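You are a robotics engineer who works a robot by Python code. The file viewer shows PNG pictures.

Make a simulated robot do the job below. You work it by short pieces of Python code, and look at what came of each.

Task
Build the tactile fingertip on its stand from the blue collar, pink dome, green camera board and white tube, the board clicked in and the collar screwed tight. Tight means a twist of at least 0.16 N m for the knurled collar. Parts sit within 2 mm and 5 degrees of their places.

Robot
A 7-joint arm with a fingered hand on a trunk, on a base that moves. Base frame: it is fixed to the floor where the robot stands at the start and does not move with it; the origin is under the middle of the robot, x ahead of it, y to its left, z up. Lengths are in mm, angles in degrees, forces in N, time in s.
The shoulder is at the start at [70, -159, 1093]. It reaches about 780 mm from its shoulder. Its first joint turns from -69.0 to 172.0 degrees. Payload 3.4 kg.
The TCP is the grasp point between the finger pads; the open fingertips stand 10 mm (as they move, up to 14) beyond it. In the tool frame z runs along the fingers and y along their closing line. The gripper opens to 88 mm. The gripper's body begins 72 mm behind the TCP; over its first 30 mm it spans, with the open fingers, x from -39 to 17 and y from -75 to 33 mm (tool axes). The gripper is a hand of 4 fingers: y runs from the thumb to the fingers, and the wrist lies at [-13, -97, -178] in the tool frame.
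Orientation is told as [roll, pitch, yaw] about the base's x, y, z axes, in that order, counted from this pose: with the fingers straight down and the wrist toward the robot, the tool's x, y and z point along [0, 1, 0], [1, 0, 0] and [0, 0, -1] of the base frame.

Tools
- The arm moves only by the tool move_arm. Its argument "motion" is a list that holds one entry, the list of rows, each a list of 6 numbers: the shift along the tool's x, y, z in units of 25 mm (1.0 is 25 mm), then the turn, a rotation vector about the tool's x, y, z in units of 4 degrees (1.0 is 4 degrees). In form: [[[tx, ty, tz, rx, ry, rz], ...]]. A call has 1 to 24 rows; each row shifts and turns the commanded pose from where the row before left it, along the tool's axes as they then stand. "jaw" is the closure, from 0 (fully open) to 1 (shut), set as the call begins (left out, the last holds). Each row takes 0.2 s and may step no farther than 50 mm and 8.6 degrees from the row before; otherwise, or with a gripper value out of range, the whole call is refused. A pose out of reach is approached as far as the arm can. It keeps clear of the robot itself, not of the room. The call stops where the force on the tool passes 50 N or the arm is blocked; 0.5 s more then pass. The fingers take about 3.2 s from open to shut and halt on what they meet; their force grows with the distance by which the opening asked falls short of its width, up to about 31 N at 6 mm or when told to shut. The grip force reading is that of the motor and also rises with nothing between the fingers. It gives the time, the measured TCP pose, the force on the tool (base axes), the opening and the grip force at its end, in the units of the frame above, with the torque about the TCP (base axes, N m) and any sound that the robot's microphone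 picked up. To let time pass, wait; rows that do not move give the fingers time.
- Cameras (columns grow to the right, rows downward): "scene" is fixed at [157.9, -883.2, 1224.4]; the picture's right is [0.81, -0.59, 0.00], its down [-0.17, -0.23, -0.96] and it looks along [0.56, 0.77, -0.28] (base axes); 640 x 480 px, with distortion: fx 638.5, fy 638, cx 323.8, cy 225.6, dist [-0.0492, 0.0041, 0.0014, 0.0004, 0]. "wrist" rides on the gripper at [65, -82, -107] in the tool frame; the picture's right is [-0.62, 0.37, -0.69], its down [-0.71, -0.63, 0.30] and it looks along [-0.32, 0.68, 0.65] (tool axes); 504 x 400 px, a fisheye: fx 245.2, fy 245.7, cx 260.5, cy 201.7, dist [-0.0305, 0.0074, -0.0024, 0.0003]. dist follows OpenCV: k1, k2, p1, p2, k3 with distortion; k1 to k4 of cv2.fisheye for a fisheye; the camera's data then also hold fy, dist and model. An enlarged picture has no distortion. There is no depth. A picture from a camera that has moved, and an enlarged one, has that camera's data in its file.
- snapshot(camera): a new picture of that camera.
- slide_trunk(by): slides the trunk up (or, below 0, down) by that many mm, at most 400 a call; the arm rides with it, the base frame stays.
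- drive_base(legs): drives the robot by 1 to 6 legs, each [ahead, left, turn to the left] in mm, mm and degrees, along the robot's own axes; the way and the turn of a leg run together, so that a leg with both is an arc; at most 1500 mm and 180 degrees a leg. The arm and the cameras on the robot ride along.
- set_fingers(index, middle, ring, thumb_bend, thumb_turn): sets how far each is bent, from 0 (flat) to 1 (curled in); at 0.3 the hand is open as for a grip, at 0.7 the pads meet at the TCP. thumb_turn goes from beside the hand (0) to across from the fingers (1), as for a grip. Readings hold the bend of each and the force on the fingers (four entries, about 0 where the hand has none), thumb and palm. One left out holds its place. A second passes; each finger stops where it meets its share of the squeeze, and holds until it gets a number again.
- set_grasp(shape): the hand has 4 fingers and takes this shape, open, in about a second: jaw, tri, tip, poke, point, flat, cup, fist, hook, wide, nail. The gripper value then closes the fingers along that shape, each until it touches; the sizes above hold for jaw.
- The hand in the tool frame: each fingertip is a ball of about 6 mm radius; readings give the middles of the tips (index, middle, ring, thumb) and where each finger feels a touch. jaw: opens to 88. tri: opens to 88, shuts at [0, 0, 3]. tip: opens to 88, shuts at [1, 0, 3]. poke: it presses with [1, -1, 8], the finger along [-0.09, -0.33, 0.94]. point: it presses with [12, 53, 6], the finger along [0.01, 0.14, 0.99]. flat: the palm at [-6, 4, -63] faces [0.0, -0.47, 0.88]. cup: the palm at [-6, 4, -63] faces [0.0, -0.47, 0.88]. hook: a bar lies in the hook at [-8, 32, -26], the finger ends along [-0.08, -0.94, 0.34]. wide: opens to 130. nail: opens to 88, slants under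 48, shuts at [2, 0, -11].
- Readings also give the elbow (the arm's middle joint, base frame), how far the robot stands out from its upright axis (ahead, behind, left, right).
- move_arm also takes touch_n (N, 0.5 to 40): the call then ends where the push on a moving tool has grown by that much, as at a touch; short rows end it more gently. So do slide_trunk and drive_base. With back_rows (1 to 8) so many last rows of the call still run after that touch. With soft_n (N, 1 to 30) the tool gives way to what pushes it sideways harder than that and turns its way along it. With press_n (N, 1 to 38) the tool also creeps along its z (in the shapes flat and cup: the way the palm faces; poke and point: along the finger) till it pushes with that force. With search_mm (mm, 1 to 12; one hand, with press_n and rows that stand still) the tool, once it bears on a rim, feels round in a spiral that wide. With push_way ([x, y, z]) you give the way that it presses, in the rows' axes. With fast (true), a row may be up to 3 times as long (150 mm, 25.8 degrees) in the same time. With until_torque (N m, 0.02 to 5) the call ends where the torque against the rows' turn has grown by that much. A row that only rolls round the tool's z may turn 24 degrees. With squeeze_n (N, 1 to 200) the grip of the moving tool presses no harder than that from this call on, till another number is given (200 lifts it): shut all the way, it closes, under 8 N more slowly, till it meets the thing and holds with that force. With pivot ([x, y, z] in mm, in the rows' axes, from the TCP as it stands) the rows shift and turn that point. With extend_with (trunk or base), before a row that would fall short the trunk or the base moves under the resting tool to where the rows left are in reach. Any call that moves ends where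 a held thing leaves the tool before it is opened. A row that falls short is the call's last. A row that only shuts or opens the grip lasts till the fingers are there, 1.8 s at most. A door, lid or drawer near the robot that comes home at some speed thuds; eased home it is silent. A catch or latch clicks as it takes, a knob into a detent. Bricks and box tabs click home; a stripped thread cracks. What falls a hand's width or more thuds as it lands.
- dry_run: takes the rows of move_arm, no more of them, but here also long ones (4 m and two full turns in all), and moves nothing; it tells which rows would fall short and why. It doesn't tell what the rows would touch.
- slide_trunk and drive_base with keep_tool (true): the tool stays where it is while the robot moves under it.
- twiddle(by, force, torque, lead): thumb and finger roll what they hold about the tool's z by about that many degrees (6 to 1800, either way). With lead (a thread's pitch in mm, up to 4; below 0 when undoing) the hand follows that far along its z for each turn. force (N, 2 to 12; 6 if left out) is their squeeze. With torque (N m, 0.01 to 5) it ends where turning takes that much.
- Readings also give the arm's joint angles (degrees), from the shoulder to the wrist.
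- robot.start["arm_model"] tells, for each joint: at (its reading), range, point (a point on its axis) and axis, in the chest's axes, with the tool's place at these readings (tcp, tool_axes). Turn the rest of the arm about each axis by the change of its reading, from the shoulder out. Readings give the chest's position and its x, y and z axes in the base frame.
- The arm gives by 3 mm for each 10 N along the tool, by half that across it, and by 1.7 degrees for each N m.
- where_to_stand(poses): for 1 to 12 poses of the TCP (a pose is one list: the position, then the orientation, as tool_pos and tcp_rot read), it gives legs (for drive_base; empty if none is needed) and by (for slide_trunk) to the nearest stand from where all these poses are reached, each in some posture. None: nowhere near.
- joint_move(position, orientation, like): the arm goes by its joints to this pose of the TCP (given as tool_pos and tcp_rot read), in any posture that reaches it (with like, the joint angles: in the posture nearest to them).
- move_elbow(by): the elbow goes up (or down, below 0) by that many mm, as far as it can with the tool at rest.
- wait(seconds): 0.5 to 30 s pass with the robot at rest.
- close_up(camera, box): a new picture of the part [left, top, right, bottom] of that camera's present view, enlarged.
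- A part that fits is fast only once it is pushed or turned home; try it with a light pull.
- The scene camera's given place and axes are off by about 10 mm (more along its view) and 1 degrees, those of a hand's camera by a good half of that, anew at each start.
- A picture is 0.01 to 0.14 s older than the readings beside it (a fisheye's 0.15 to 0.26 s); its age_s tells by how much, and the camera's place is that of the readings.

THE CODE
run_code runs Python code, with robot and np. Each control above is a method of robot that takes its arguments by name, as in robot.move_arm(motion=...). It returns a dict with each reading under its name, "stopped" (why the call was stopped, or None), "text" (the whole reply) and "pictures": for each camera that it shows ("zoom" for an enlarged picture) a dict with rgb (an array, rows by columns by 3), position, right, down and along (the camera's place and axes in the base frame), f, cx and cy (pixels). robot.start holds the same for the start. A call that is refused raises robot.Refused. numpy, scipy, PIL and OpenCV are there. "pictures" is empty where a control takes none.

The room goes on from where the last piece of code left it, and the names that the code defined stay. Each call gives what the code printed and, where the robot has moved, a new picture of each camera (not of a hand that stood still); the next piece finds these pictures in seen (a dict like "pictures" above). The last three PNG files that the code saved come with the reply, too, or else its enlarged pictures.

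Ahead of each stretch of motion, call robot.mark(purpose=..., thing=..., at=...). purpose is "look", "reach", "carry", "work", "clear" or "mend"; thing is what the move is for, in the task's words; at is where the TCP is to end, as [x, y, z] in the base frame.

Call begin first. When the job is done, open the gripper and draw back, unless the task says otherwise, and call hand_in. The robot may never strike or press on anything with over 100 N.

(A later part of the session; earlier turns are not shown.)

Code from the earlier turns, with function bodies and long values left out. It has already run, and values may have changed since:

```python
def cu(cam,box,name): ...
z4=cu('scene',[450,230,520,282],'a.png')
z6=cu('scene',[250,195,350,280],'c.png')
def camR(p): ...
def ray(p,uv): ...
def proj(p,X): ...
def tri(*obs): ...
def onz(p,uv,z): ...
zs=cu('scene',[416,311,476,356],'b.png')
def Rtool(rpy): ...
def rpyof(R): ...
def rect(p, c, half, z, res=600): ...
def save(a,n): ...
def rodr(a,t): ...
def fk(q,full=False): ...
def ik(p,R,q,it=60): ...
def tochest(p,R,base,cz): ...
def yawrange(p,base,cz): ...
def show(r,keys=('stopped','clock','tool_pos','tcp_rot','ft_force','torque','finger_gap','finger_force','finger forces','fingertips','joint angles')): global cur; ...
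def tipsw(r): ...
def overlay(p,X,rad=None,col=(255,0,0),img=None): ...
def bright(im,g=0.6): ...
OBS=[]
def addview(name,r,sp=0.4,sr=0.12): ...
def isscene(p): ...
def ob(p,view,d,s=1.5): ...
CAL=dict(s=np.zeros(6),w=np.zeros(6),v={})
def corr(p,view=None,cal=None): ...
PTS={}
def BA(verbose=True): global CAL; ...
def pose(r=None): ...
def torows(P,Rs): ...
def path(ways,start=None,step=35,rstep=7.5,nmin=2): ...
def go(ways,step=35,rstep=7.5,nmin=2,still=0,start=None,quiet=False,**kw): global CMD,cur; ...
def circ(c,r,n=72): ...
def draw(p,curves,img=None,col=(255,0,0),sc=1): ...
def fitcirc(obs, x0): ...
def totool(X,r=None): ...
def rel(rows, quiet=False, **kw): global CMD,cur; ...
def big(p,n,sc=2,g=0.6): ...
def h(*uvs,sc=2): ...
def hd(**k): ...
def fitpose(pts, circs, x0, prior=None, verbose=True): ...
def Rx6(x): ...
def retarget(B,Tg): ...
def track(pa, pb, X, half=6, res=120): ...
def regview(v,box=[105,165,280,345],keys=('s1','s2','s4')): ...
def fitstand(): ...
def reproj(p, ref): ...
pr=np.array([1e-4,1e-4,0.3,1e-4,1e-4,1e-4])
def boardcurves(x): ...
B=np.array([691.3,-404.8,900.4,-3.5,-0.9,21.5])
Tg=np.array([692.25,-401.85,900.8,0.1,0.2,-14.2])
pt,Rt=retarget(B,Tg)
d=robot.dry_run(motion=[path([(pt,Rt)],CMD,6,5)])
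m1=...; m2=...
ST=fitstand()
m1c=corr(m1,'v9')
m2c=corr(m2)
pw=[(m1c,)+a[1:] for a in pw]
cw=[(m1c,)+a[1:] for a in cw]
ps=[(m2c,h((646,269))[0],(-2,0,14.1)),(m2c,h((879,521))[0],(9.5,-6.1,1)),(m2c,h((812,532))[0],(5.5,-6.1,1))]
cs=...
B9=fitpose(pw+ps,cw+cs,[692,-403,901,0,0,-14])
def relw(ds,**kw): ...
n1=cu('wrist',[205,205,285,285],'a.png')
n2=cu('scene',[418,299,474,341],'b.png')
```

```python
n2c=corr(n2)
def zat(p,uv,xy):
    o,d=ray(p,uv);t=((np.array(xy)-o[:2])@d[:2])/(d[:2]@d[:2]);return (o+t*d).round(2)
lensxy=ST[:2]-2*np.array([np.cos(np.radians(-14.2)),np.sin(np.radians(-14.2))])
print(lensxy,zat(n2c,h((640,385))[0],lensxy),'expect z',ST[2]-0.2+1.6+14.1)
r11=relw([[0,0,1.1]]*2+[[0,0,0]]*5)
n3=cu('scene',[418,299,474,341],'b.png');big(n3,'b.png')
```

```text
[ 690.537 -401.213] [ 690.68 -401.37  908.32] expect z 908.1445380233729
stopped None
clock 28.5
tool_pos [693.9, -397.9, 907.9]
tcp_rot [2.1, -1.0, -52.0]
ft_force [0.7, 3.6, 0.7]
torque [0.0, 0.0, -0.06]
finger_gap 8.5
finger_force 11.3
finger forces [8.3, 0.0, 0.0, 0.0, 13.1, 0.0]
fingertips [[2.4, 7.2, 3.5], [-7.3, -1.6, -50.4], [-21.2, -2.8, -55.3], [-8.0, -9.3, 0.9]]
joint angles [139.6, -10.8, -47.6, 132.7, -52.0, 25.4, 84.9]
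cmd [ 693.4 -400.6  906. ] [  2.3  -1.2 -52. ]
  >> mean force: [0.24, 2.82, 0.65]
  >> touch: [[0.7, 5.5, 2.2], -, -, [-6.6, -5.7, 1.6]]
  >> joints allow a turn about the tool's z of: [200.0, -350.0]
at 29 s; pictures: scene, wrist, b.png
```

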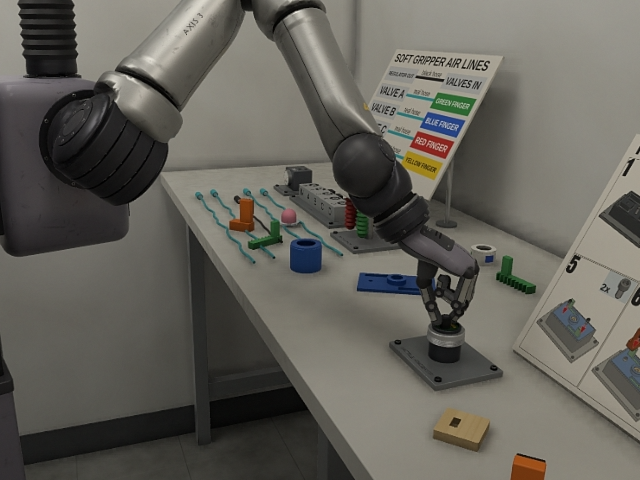

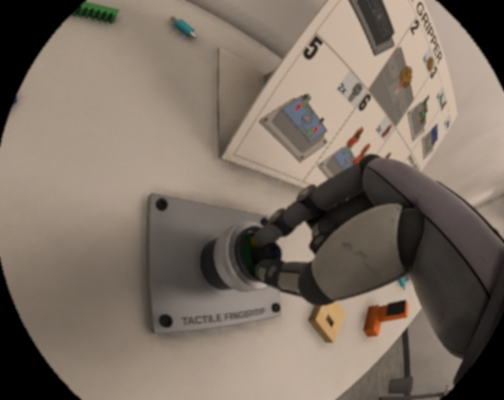

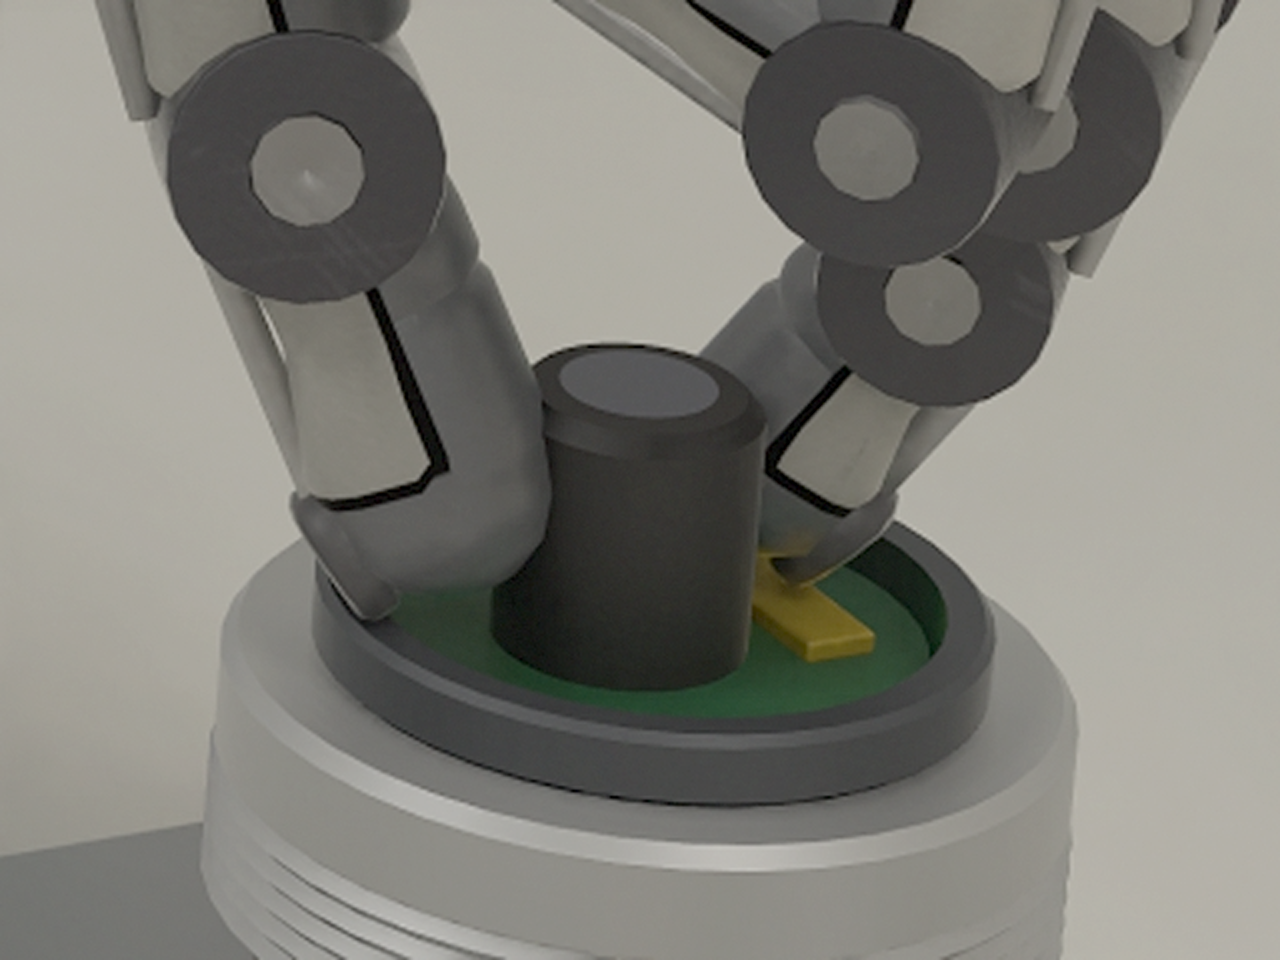

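```python
r11=relw([[0,0.3,0.7]]*2+[[0,0,0]]*5)
n3=cu('scene',[418,299,474,341],'b.png');big(n3,'b.png')
t1=cu('scene',[455,232,511,274],'a.png');big(t1,'a.png')
```

```text
stopped None
clock 30.0
tool_pos [693.0, -398.8, 908.1]
tcp_rot [2.2, -1.1, -52.2]
ft_force [-0.5, 2.4, -3.8]
torque [0.0, 0.01, -0.08]
finger_gap 8.3
finger_force 12.3
finger forces [7.2, 0.1, 0.0, 0.0, 9.4, 0.0]
fingertips [[2.4, 7.2, 3.5], [-7.3, -1.6, -50.4], [-21.2, -2.8, -55.3], [-8.0, -9.3, 0.9]]
joint angles [139.8, -11.0, -47.6, 132.9, -52.0, 25.3, 84.9]
cmd [ 693.4 -400.   907.4] [  2.3  -1.2 -52. ]
  >> mean force: [0.05, 2.16, -2.96]
  >> touch: [[1.0, 6.0, 2.3], -, -, [-7.3, -5.3, 1.4]]
  >> joints allow a turn about the tool's z of: [200.0, -350.0]
at 30 s; pictures: scene, wrist, b.png, a.png
```

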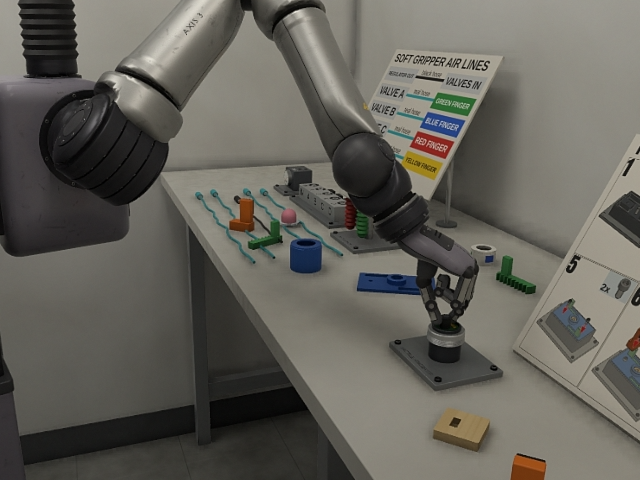

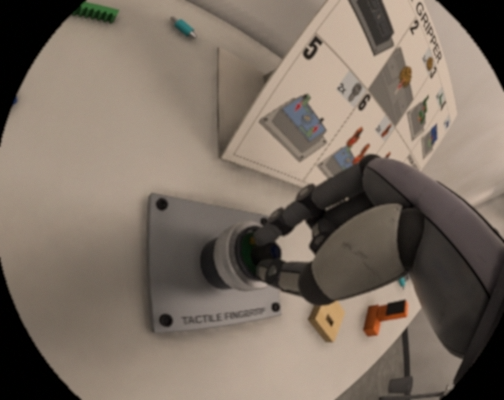

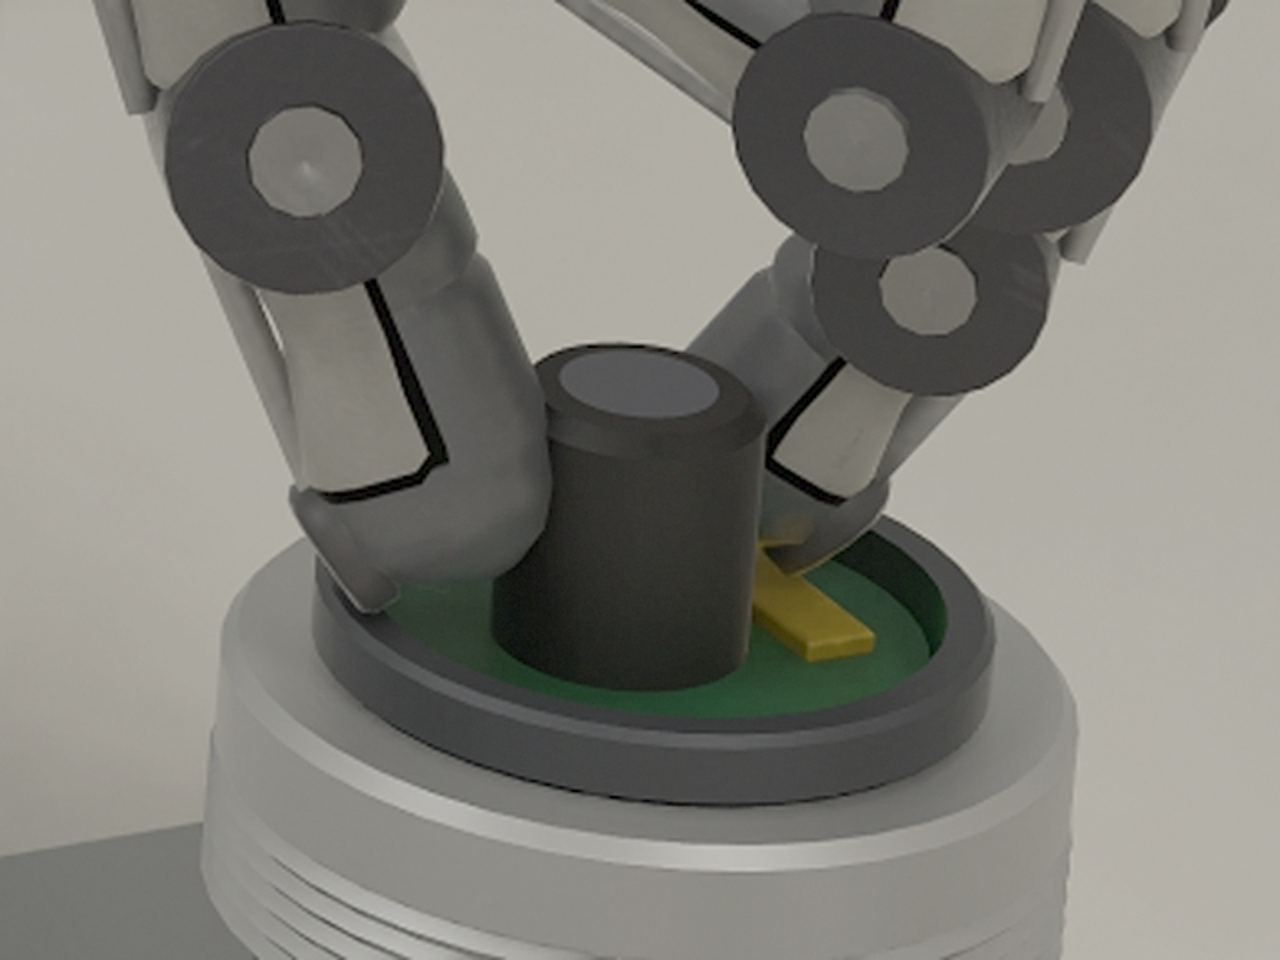

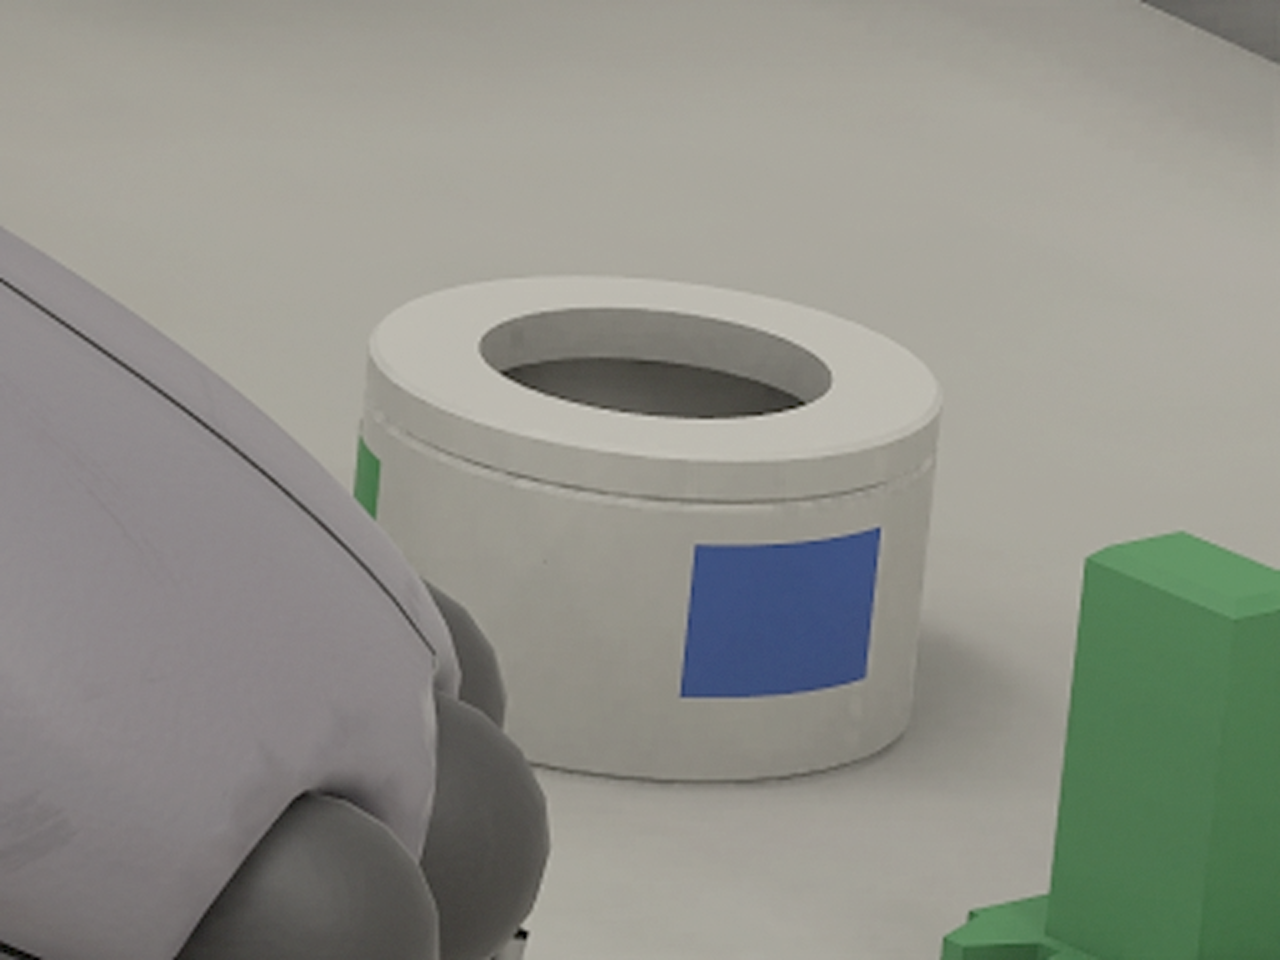

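```python
t1c=corr(t1);zt=PTS['tube'][2];print(PTS['tube'])
a=fitcirc([(t1c,h((479,347),(540,314),(620,307),(750,326),(832,380),(780,412),(690,418),(560,398)))],[1000,-194,zt,12]);print('hole',a)
b=fitcirc([(t1c,h((369,345),(450,288),(590,275),(800,305),(941,395),(880,448),(730,462),(520,435)))],[1000,-194,zt-0.3,20]);print('outer',b)
def zcyl(p,uv,c,r):
    o,d=ray(p,uv);e=o[:2]-np.array(c[:2]);A=d[:2]@d[:2];B=e@d[:2];t=(-B-np.sqrt(B*B-A*(e@e-r*r)))/A;return (o+t*d).round(2)
print('bottom',zcyl(t1c,h((680,781))[0],b[0],b[0][3]))
n3c=corr(n3)
print('ring outer',fitcirc([(n3c,h((313,630),(350,700),(500,780),(720,803),(900,772),(989,690)))],[692,-401,ST[2]-0.2,17]))
zsc=corr(zs)
print('head',fitcirc([(zsc,[(122,185),(150,222),(250,264),(370,280),(470,264),(523,215)])],[692,-401,ST[2]-1.2,21]))
for uv in [(330,277),(330,322),(330,381)]: print(zcyl(zsc,uv,ST,21.7))
z6c=corr(z6);zc=PTS['collar'][2]
a=fitcirc([(z6c,[(300,271),(325,256),(355,253),(390,257),(409,271),(390,285),(355,289),(320,284)])],[734,-46,zc,15]);print('collar hole',a)
b=fitcirc([(z6c,[(266,272),(300,249),(355,243),(410,249),(443,272),(410,294),(355,300),(300,294)])],[734,-46,zc,25]);print('collar outer',b)
print('bottom',zcyl(z6c,(353,441),b[0],b[0][3]))
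a=fitcirc([(z6c,[(204,160),(225,165),(258,168),(295,162),(316,150),(305,139)])],[815,135,861,18]);print('flange',a)
print(zat(z6c,(258,77),a[0][:2]),zat(z6c,(215,125),a[0][:2]),zat(z6c,(300,125),a[0][:2]),zcyl(z6c,(258,174),a[0],a[0][3]),zcyl(z6c,(258,182),a[0],11.5))
p0,Rr=CMD
for yg in (10,20,30):
    P=[p0,p0+[0,0,40],np.array([1000,-194,915.]),np.array([1000,-194,862.])]
    Rs=[Rr,Rr]+[Rtool([0,0,y]) for y in (yg,yg)]
    print(yg,robot.dry_run(motion=[torows(P,Rs)])['text'])
```

```text
[1000.991 -194.21   873.87 ]
hole (array([1001.72, -193.77,  873.87,   12.8 ]), np.float64(0.23))
outer (array([1001.42, -193.92,  873.57,   21.29]), np.float64(0.47))
bottom [ 988.21 -210.62  848.42]
ring outer (array([ 692.88, -401.12,  892.44,   17.14]), np.float64(0.57))
head (array([ 692.46, -401.51,  891.44,   22.04]), np.float64(0.26))
[ 677.44 -417.35  891.48]
[ 677.72 -417.62  886.16]
[ 678.1  -417.96  879.14]
collar hole (array([735.12, -47.08, 889.65,  16.12]), np.float64(0.5))
collar outer (array([734.91, -47.17, 889.65,  25.91]), np.float64(0.45))
bottom [720.25 -68.53 846.85]
flange (array([828.53, 153.3 , 861.  ,  21.89]), np.float64(0.95))
[829.82 152.47 887.19] [817.13 160.43 869.8 ] [842.07 144.36 869.87] [818.05 134.08 858.55] [823.7  142.86 852.43]
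10 every row is in reach
fingertips at the last pose, as now bent (base frame): [[1006.0, -189.0, 861.0], [999.0, -201.0, 914.0], [1001.0, -215.0, 919.0], [993.0, -203.0, 863.0]]
20 every row is in reach
fingertips at the last pose, as now bent (base frame): [[1006.0, -188.0, 861.0], [1000.0, -201.0, 914.0], [1004.0, -214.0, 919.0], [994.0, -204.0, 863.0]]
30 every row is in reach
fingertips at the last pose, as now bent (base frame): [[1005.0, -187.0, 861.0], [1002.0, -200.0, 914.0], [1008.0, -213.0, 919.0], [996.0, -205.0, 863.0]]
at 30 s; pictures: scene, wrist
```

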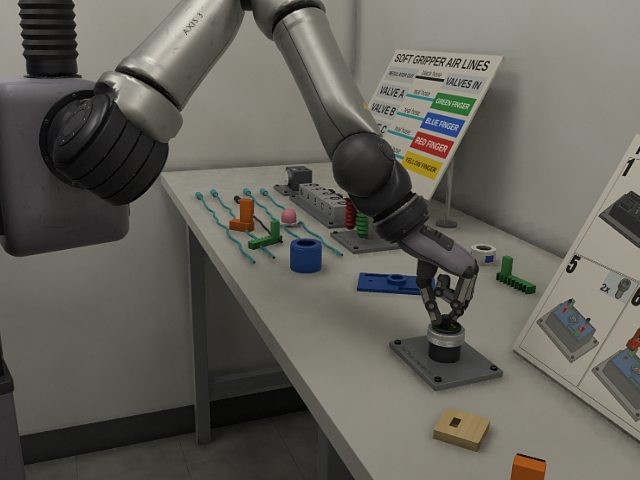

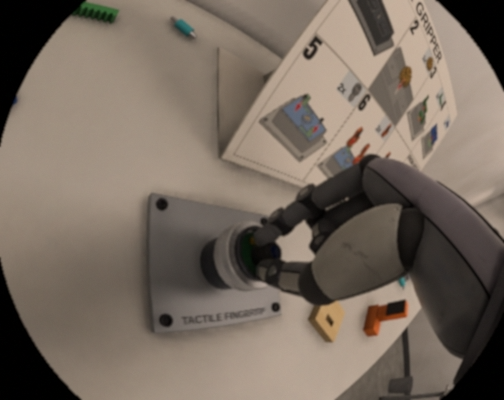

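```python
robot.mark(purpose='clear',thing='green camera board',at=[693,-400,935])
r=rel([[0,0,0.8]],jaw=0.68)
assert r['finger_gap']>18
robot.mark(purpose='reach',thing='white tube',at=[1001,-194,864])
p=CMD[0]
r=go([(p+[0,0,24],CMD[1]),([760,-350,950],[0,0,-35]),([960,-215,935],[0,0,5]),([1000,-194,903],[0,0,10])],start=CMD,step=30,rstep=7,jaw=0.0)
r12=robot.set_grasp(shape='tri');show(r12)
addview('v12',r12,1.0,0.15)
o1=cu('wrist',[165,170,325,330],'a.png');big(o1,'a.png')
o2=cu('scene',[435,205,535,280],'b.png');big(o2,'b.png')
```

```text
stopped None
clock 31.5
tool_pos [692.8, -397.7, 908.4]
tcp_rot [2.2, -1.2, -52.0]
ft_force [-0.3, -0.7, 0.1]
torque [0.03, 0.02, 0.02]
finger_gap 30.0
finger_force 0.1
finger forces [0.0, 0.0, 0.0, 0.1, 0.0, 0.0]
fingertips [[1.4, 19.8, 2.8], [-6.7, -2.9, -39.6], [-21.0, -6.9, -47.0], [-0.9, -21.2, 2.2]]
joint angles [140.0, -10.9, -47.6, 132.8, -52.3, 25.2, 84.9]
cmd [ 693.4 -400.   906.6] [  2.3  -1.2 -52. ]
  >> joints allow a turn about the tool's z of: [200.0, -350.0]
15 rows
stopped None
clock 35.1
tool_pos [997.8, -193.0, 906.1]
tcp_rot [0.0, 0.1, 9.9]
ft_force [-0.2, -0.4, 0.2]
torque [0.0, 0.01, -0.01]
finger_gap 85.2
finger_force 0.0
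finger forces [0.0, 0.0, 0.0, 0.1, 0.0, 0.1]
fingertips [[0.0, 47.1, 3.6], [-6.7, -2.9, -39.6], [-21.0, -6.9, -47.0], [0.1, -50.0, 0.8]]
joint angles [117.1, -9.2, -28.7, 63.2, -111.8, 35.4, 123.0]
stopped None
clock 36.0
tool_pos [998.0, -193.2, 905.7]
tcp_rot [0.0, 0.1, 9.9]
ft_force [-0.4, 0.1, 0.1]
torque [-0.04, -0.05, -0.05]
finger_gap 85.0
finger_force 0.0
finger forces [0.1, 0.0, 0.0, 0.0, 0.0, 0.0]
fingertips [[6.9, 49.2, 2.1], [-7.0, 46.7, 4.0], [-21.0, -6.9, -47.0], [0.1, -50.0, 0.8]]
joint angles [117.0, -9.2, -28.7, 63.1, -111.8, 35.4, 123.0]
at 36 s; pictures: scene, wrist, a.png, b.png
```

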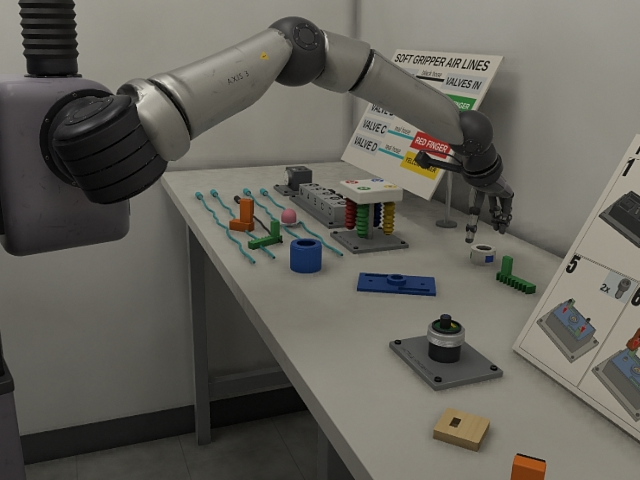

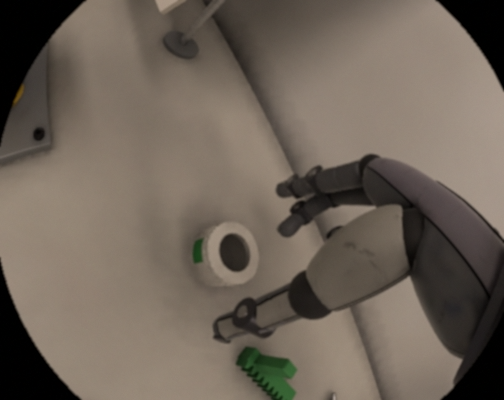

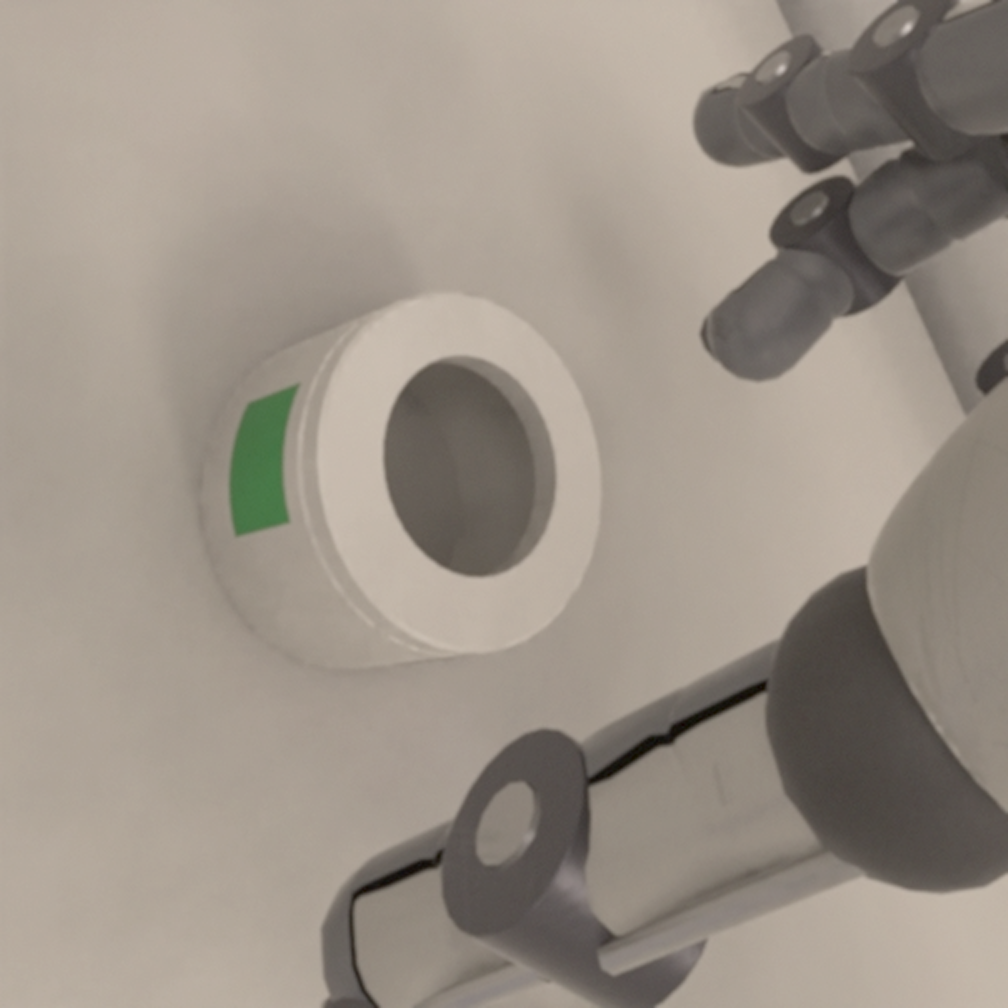

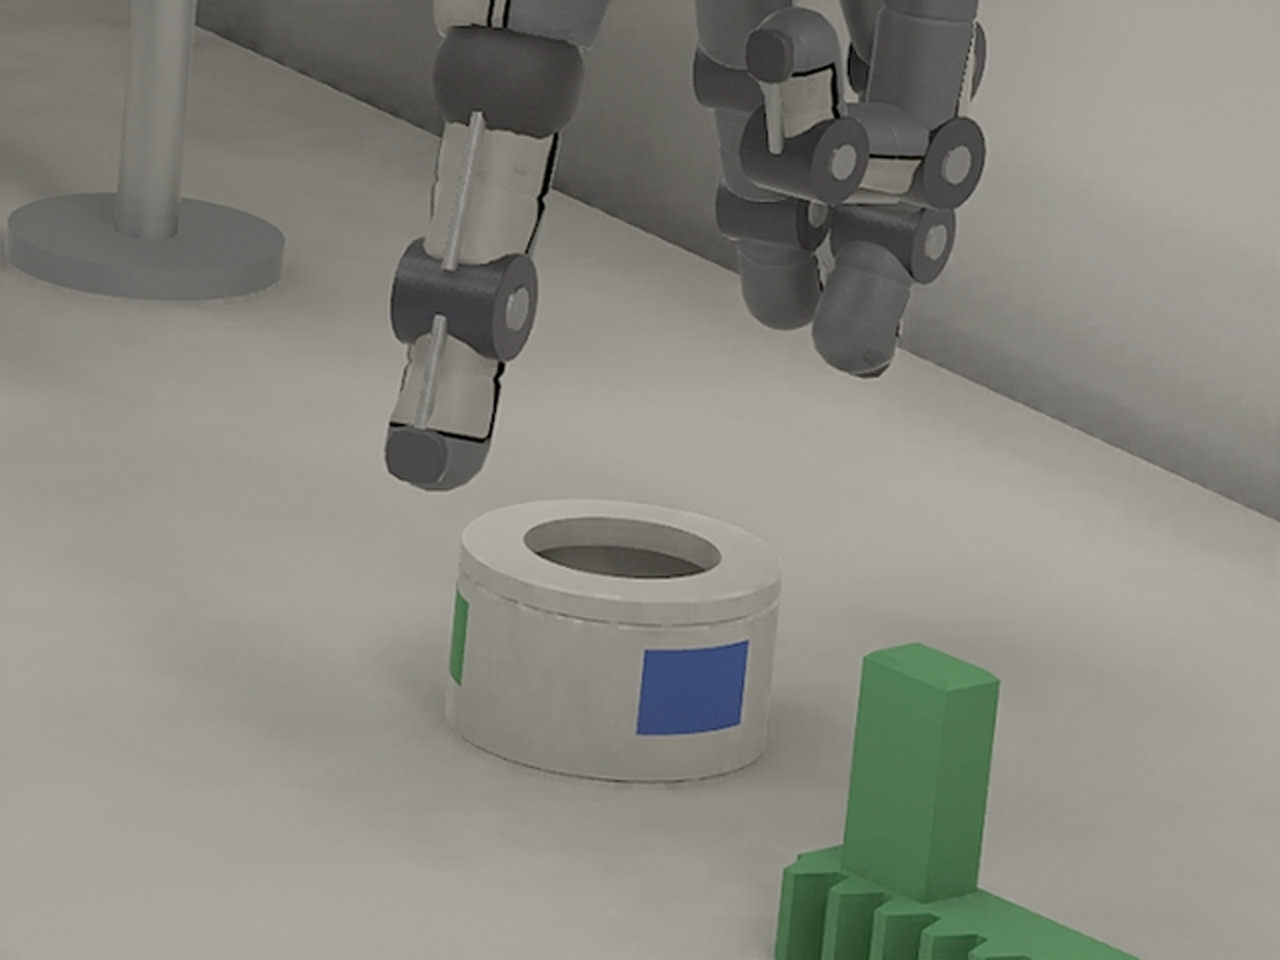

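```python
def centre_uv(p,uvs,z):
    x,e=fitcirc([(p,uvs)],list(np.mean([onz(p,u,z) for u in uvs],0))+[12]);print('circle',x,e);return proj(p,x[:3])[0]
holeuv=h((384,445),(405,381),(458,354),(520,385),(556,480),(530,555),(478,577),(415,540))
OBS[:]=[o for o in OBS if not(o[3]=='tube' and o[0] is z4)]
ob(t1,None,dict(tube=centre_uv(corr(t1),h((479,347),(540,314),(620,307),(750,326),(832,380),(780,412),(690,418),(560,398)),873.9)),1.0)
ob(o1,'v12',dict(tube=centre_uv(corr(o1),holeuv,873.9)),0.8)
ob(seen['wrist'],'v12',dict(g3=(38.5,133.5)),1.0)
BA()
o1c=corr(o1,'v12')
print(fitcirc([(o1c,holeuv)],list(PTS['tube'])+[12]),fitcirc([(o1c,h((317,440),(360,328),(450,293),(550,345),(601,490),(560,615),(470,652),(360,580)))],list(PTS['tube'])+[12]))
print(totool(PTS['tube']),CMD[0])
```

```text
circle [1001.65 -193.83  873.9    12.8 ] 0.23
circle [1002.65 -192.77  873.9    13.12] 0.3
cost 67.76760866762547 359
s [ 5.465 -3.305 21.655 -0.256 -0.303 -1.17 ] [1.989 2.027 2.949 0.139 0.155 0.16 ]
w [-7.153  2.196  9.933  0.356 -0.227  0.151] [0.535 0.613 0.915 0.182 0.172 0.173]
v0 [ 0.029 -1.156  0.518 -0.113 -0.411  0.186]
v1 [-4.899 -2.831  0.774  0.444  0.777  0.108]
v2 [-0.046 -1.202 -0.913 -0.196 -0.272  0.3  ]
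v3 [ 0.12   0.925 -0.076  0.045  0.049 -0.073]
v4 [-0.406 -0.035  0.566  0.036  0.017 -0.013]
v5 [-0.013 -1.108 -0.344 -0.133 -0.086  0.293]
v6 [ 0.16   0.653  1.887  0.108 -0.06  -0.515]
v7 [ 0.777  0.921  0.433  0.001 -0.055 -0.009]
v8 [ 0.757  0.755  0.05  -0.024 -0.138 -0.013]
v9 [-0.594 -0.554 -0.245 -0.045  0.053 -0.018]
v12 [ 0.053 -0.45  -0.891 -0.029 -0.012 -0.011]
bc1 [ 572.9 -504.5  858.7] [0.7 0.9 1. ]
bc2 [ 591.9 -543.7  859.5] [0.7 0.8 1. ]
bh [ 777.  -160.9  853.9] [2.5 2.6 2. ]
collar [732.6 -45.3 891. ] [2.3 2.9 1.9]
g1 [873.4  61.3 858.5] [2.8 2.9 1.6]
g2 [849.7 -31.7 858.5] [2.5 2.5 1.7]
g3 [938.1 -57.7 858.5] [1.6 1.6 1.6]
h3 [813.8 -38.7 852.8] [3.1 3.3 2.3]
ih2 [ 587.7 -483.6  920.8] [0.7 0.9 0.8]
ih3 [ 589.  -492.2  882.6] [0.7 0.7 0.8]
ih4 [ 589.1 -501.7  881.2] [0.7 0.8 0.8]
k1 [ 696.8 -394.4  893.1] [0.5 0.6 0.6]
k2 [ 705.3 -396.6  893.1] [0.5 0.6 0.6]
lens [ 603.2 -515.5  874.6] [0.6 0.6 0.7]
lens4 [ 602.9 -514.9  875.4] [0.7 0.8 0.9]
lens5 [ 691.9 -399.5  927.7] [0.5 0.6 0.6]
lens8 [ 689.3 -404.4  914.9] [0.5 0.6 0.6]
lens9 [ 689.9 -401.3  915.5] [0.5 0.6 0.6]
m1 [ 603.4 -502.8  861.7] [0.6 0.6 0.7]
m2 [ 592.4 -508.1  861.7] [0.6 0.6 0.7]
m24 [ 591.6 -509.2  862.1] [0.7 0.8 0.9]
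mh3 [ 605.4 -509.4  900.4] [0.7 0.8 0.8]
mh4 [ 603.7 -514.9  904.2] [0.8 0.9 0.9]
ring [ 692.4 -401.3  896.5] [0.6 0.7 0.7]
s1 [ 667.4 -346.7  859.3] [0.5 0.7 0.6]
s2 [ 644.6 -438.2  859.3] [0.5 0.6 0.6]
s3 [ 716.5 -456.2  859.3] [0.5 0.6 0.7]
s4 [ 739.3 -364.5  859.3] [0.6 0.7 0.7]
signbl [ 780.6 -431.1  853.4] [0.7 0.6 0.8]
th2 [ 608.  -544.4  925.8] [0.8 0.9 1. ]
th3 [ 607.9 -541.3  888.3] [0.7 0.8 0.9]
th4 [ 602.8 -535.1  887.4] [0.8 0.9 0.9]
tube [1000.7 -192.3  875.6] [1.3 1.  1.3]
big v1 k1 [-2.347  1.374]
big v1 0 [0.007 2.272]
big v1 3 [-2.514 -2.436]
big v2 lens [-2.673  0.273]
(array([1000.78, -192.27,  875.57,   12.88]), np.float64(0.29)) (array([1000.42, -192.16,  875.57,   20.89]), np.float64(0.45))
[ 0.46  2.92 30.13] [1000. -194.  903.]
at 36 s; pictures: none, as the robot has not moved
```

```python
r=go([([1002.2,-192.7,865.8],[0,0,10])],start=CMD,step=10,jaw=0.33)
assert abs(r['ft_force'][2])<3
r13=rel([[0,0,0]]*4,jaw=1,squeeze_n=12)
addview('v13',r13,1.0,0.15)
p1=cu('wrist',[185,170,345,330],'a.png');big(p1,'a.png')
p2=cu('scene',[445,220,525,280],'b.png');big(p2,'b.png')
```

```text
5 rows
stopped None
clock 37.4
tool_pos [1003.3, -191.5, 866.6]
tcp_rot [0.0, 0.1, 9.9]
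ft_force [0.1, 0.3, 0.3]
torque [-0.04, 0.01, 0.02]
finger_gap 60.4
finger_force 0.0
finger forces [0.0, 0.0, 0.0, 0.0, 0.1, 0.0]
fingertips [[6.6, 35.0, 2.4], [-7.0, 34.9, 3.7], [-20.6, -5.4, -45.8], [0.8, -35.7, 3.5]]
joint angles [112.2, -8.1, -27.4, 60.8, -109.5, 32.3, 120.4]
stopped None
clock 39.9
tool_pos [1003.4, -191.7, 866.7]
tcp_rot [0.0, 0.1, 9.9]
ft_force [0.2, -0.3, 0.4]
torque [-0.01, -0.03, -0.02]
finger_gap 32.8
finger_force 12.3
finger forces [5.6, 5.9, 0.1, 0.0, 11.1, 0.1]
fingertips [[7.1, 20.5, 3.5], [-6.7, 19.7, 2.0], [-20.9, -6.3, -52.7], [-0.5, -26.8, 3.6]]
joint angles [112.2, -8.1, -27.5, 60.8, -109.5, 32.3, 120.4]
cmd [1002.2 -192.7  865.8] [ 0.  0. 10.]
  >> mean force: [0.1, -0.19, -0.27]
  >> touch: [[7.4, 16.8, 3.7], [-5.5, 17.7, 2.8], -, [0.6, -24.0, 2.4]]
  >> joints allow a turn about the tool's z of: [30.0, -40.0]
at 40 s; pictures: scene, wrist, a.png, b.png
```

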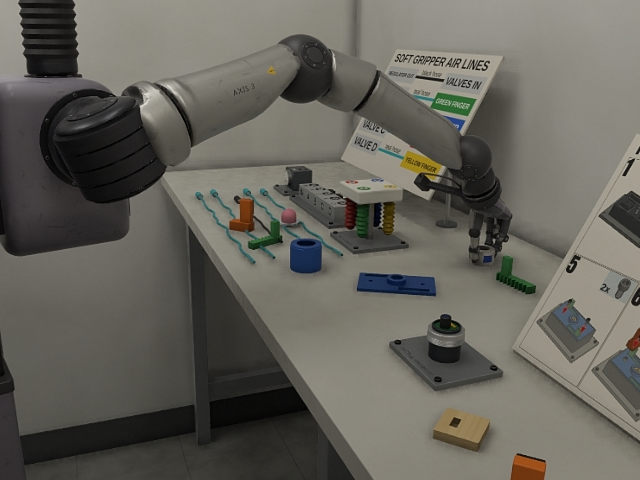

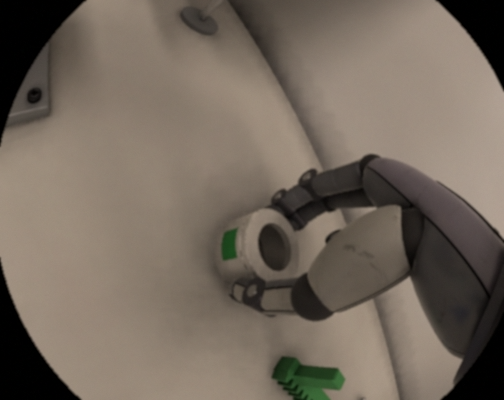

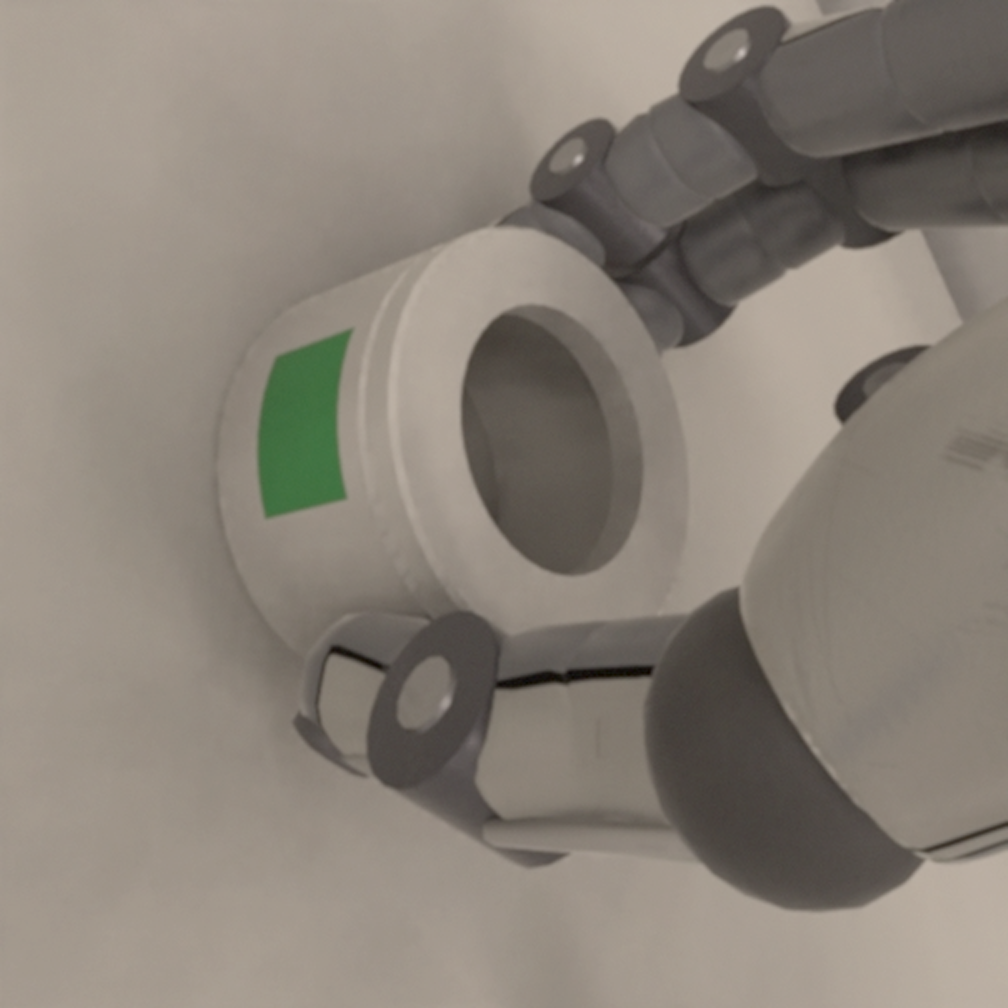

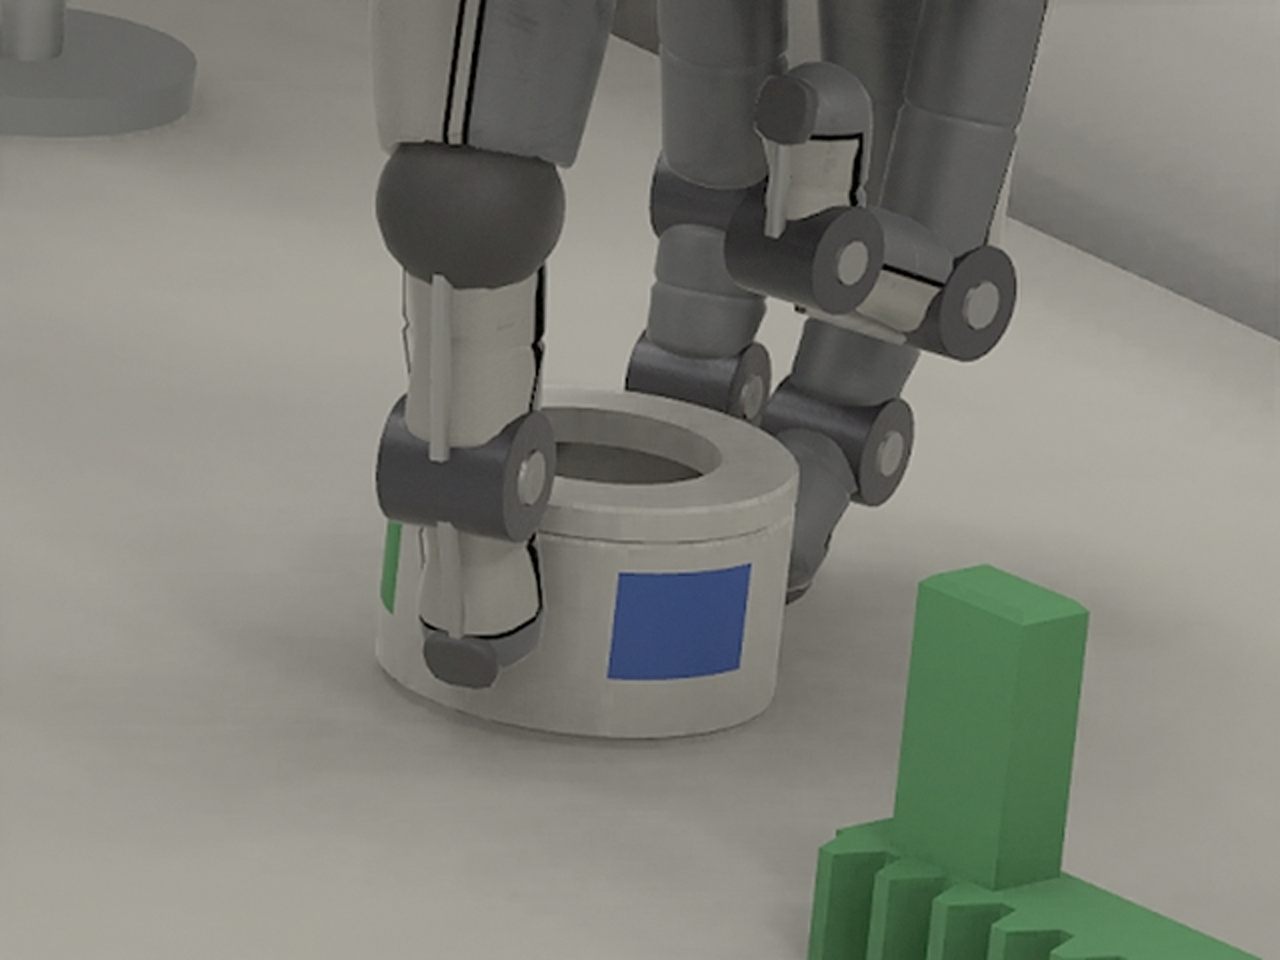

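```python
ST=fitstand()
p1c=corr(p1)
tw=lambda pc:[(pc,h((461,410),(482,332),(535,304),(605,350),(642,470),(620,548),(570,575),(495,520)),(0,0,0),12.8),(pc,h((520,226),(610,280),(665,370),(688,490),(662,610)),(0,0,-0.2),20.9),(pc,h((217,470),(240,580),(290,645),(240,370)),(0,0,-24.7),21)]
T13=fitpose([],tw(p1c)+[(corr(p2),h((720,458),(670,422),(570,407),(640,484),(570,480)),(0,0,0),12.8),(corr(p2),h((400,682),(520,728),(640,739),(740,725)),(0,0,-25),21)],[1000,-192,875.6,0,0,0])
tl=totool(T13[:3]);print(tl)
Rp=Rtool([0,0,10]);xy=(ST[:3]-Rp@tl)[:2]+[0.5,-1.0];print(xy)
robot.mark(purpose='carry',thing='white tube',at=[xy[0],xy[1],908.5])
p=CMD[0]
r14=go([(p+[-3,-1,25],Rp),([940,-225,935],Rp),([xy[0]+45,xy[1]+30,950],Rp),([xy[0],xy[1],936],Rp),([xy[0],xy[1],916],Rp)],start=CMD,step=27,still=3)
addview('v14',r14,1.0,0.15)
q3=regview('v14',box=[100,165,290,355],keys=('s1','s2','s4','signbl'))
q1=cu('wrist',[185,170,345,330],'a.png');big(q1,'a.png')
q2=cu('scene',[406,285,490,348],'b.png');big(q2,'b.png')
```

```text
pose [ 692.28 -401.35  893.04    0.29    0.13  -13.86] rms 0.14 max 0.34
pose [1000.41 -190.35  875.18    1.13   -0.63 -236.76] rms 0.47 max 0.91
[ 1.84 -2.73 -8.47]
[ 695.793 -403.69 ]
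20 rows
stopped None
clock 44.0
tool_pos [694.0, -401.5, 916.6]
tcp_rot [0.0, 0.1, 9.9]
ft_force [-0.1, 0.6, -0.6]
torque [0.02, 0.01, -0.06]
finger_gap 32.8
finger_force 11.6
finger forces [5.7, 5.7, 0.0, 0.0, 11.0, 0.0]
fingertips [[7.1, 20.5, 3.5], [-6.7, 19.7, 2.0], [-20.7, -4.0, -55.2], [-0.5, -26.8, 3.6]]
joint angles [151.2, 13.9, -52.2, 118.5, -99.0, 46.2, 53.2]
s1 [185.427 129.156] [-0.252 -1.261  0.   ] 0.96
s2 [313.406 403.462] [-0.756 -2.37   0.   ] 0.97
s4 [357.55   68.248] [-0.151 -1.563  0.   ] 0.95
signbl [467.172 120.105] [6. 6. 0.] 0.34
at 44 s; pictures: scene, wrist, c.png, a.png, b.png
```

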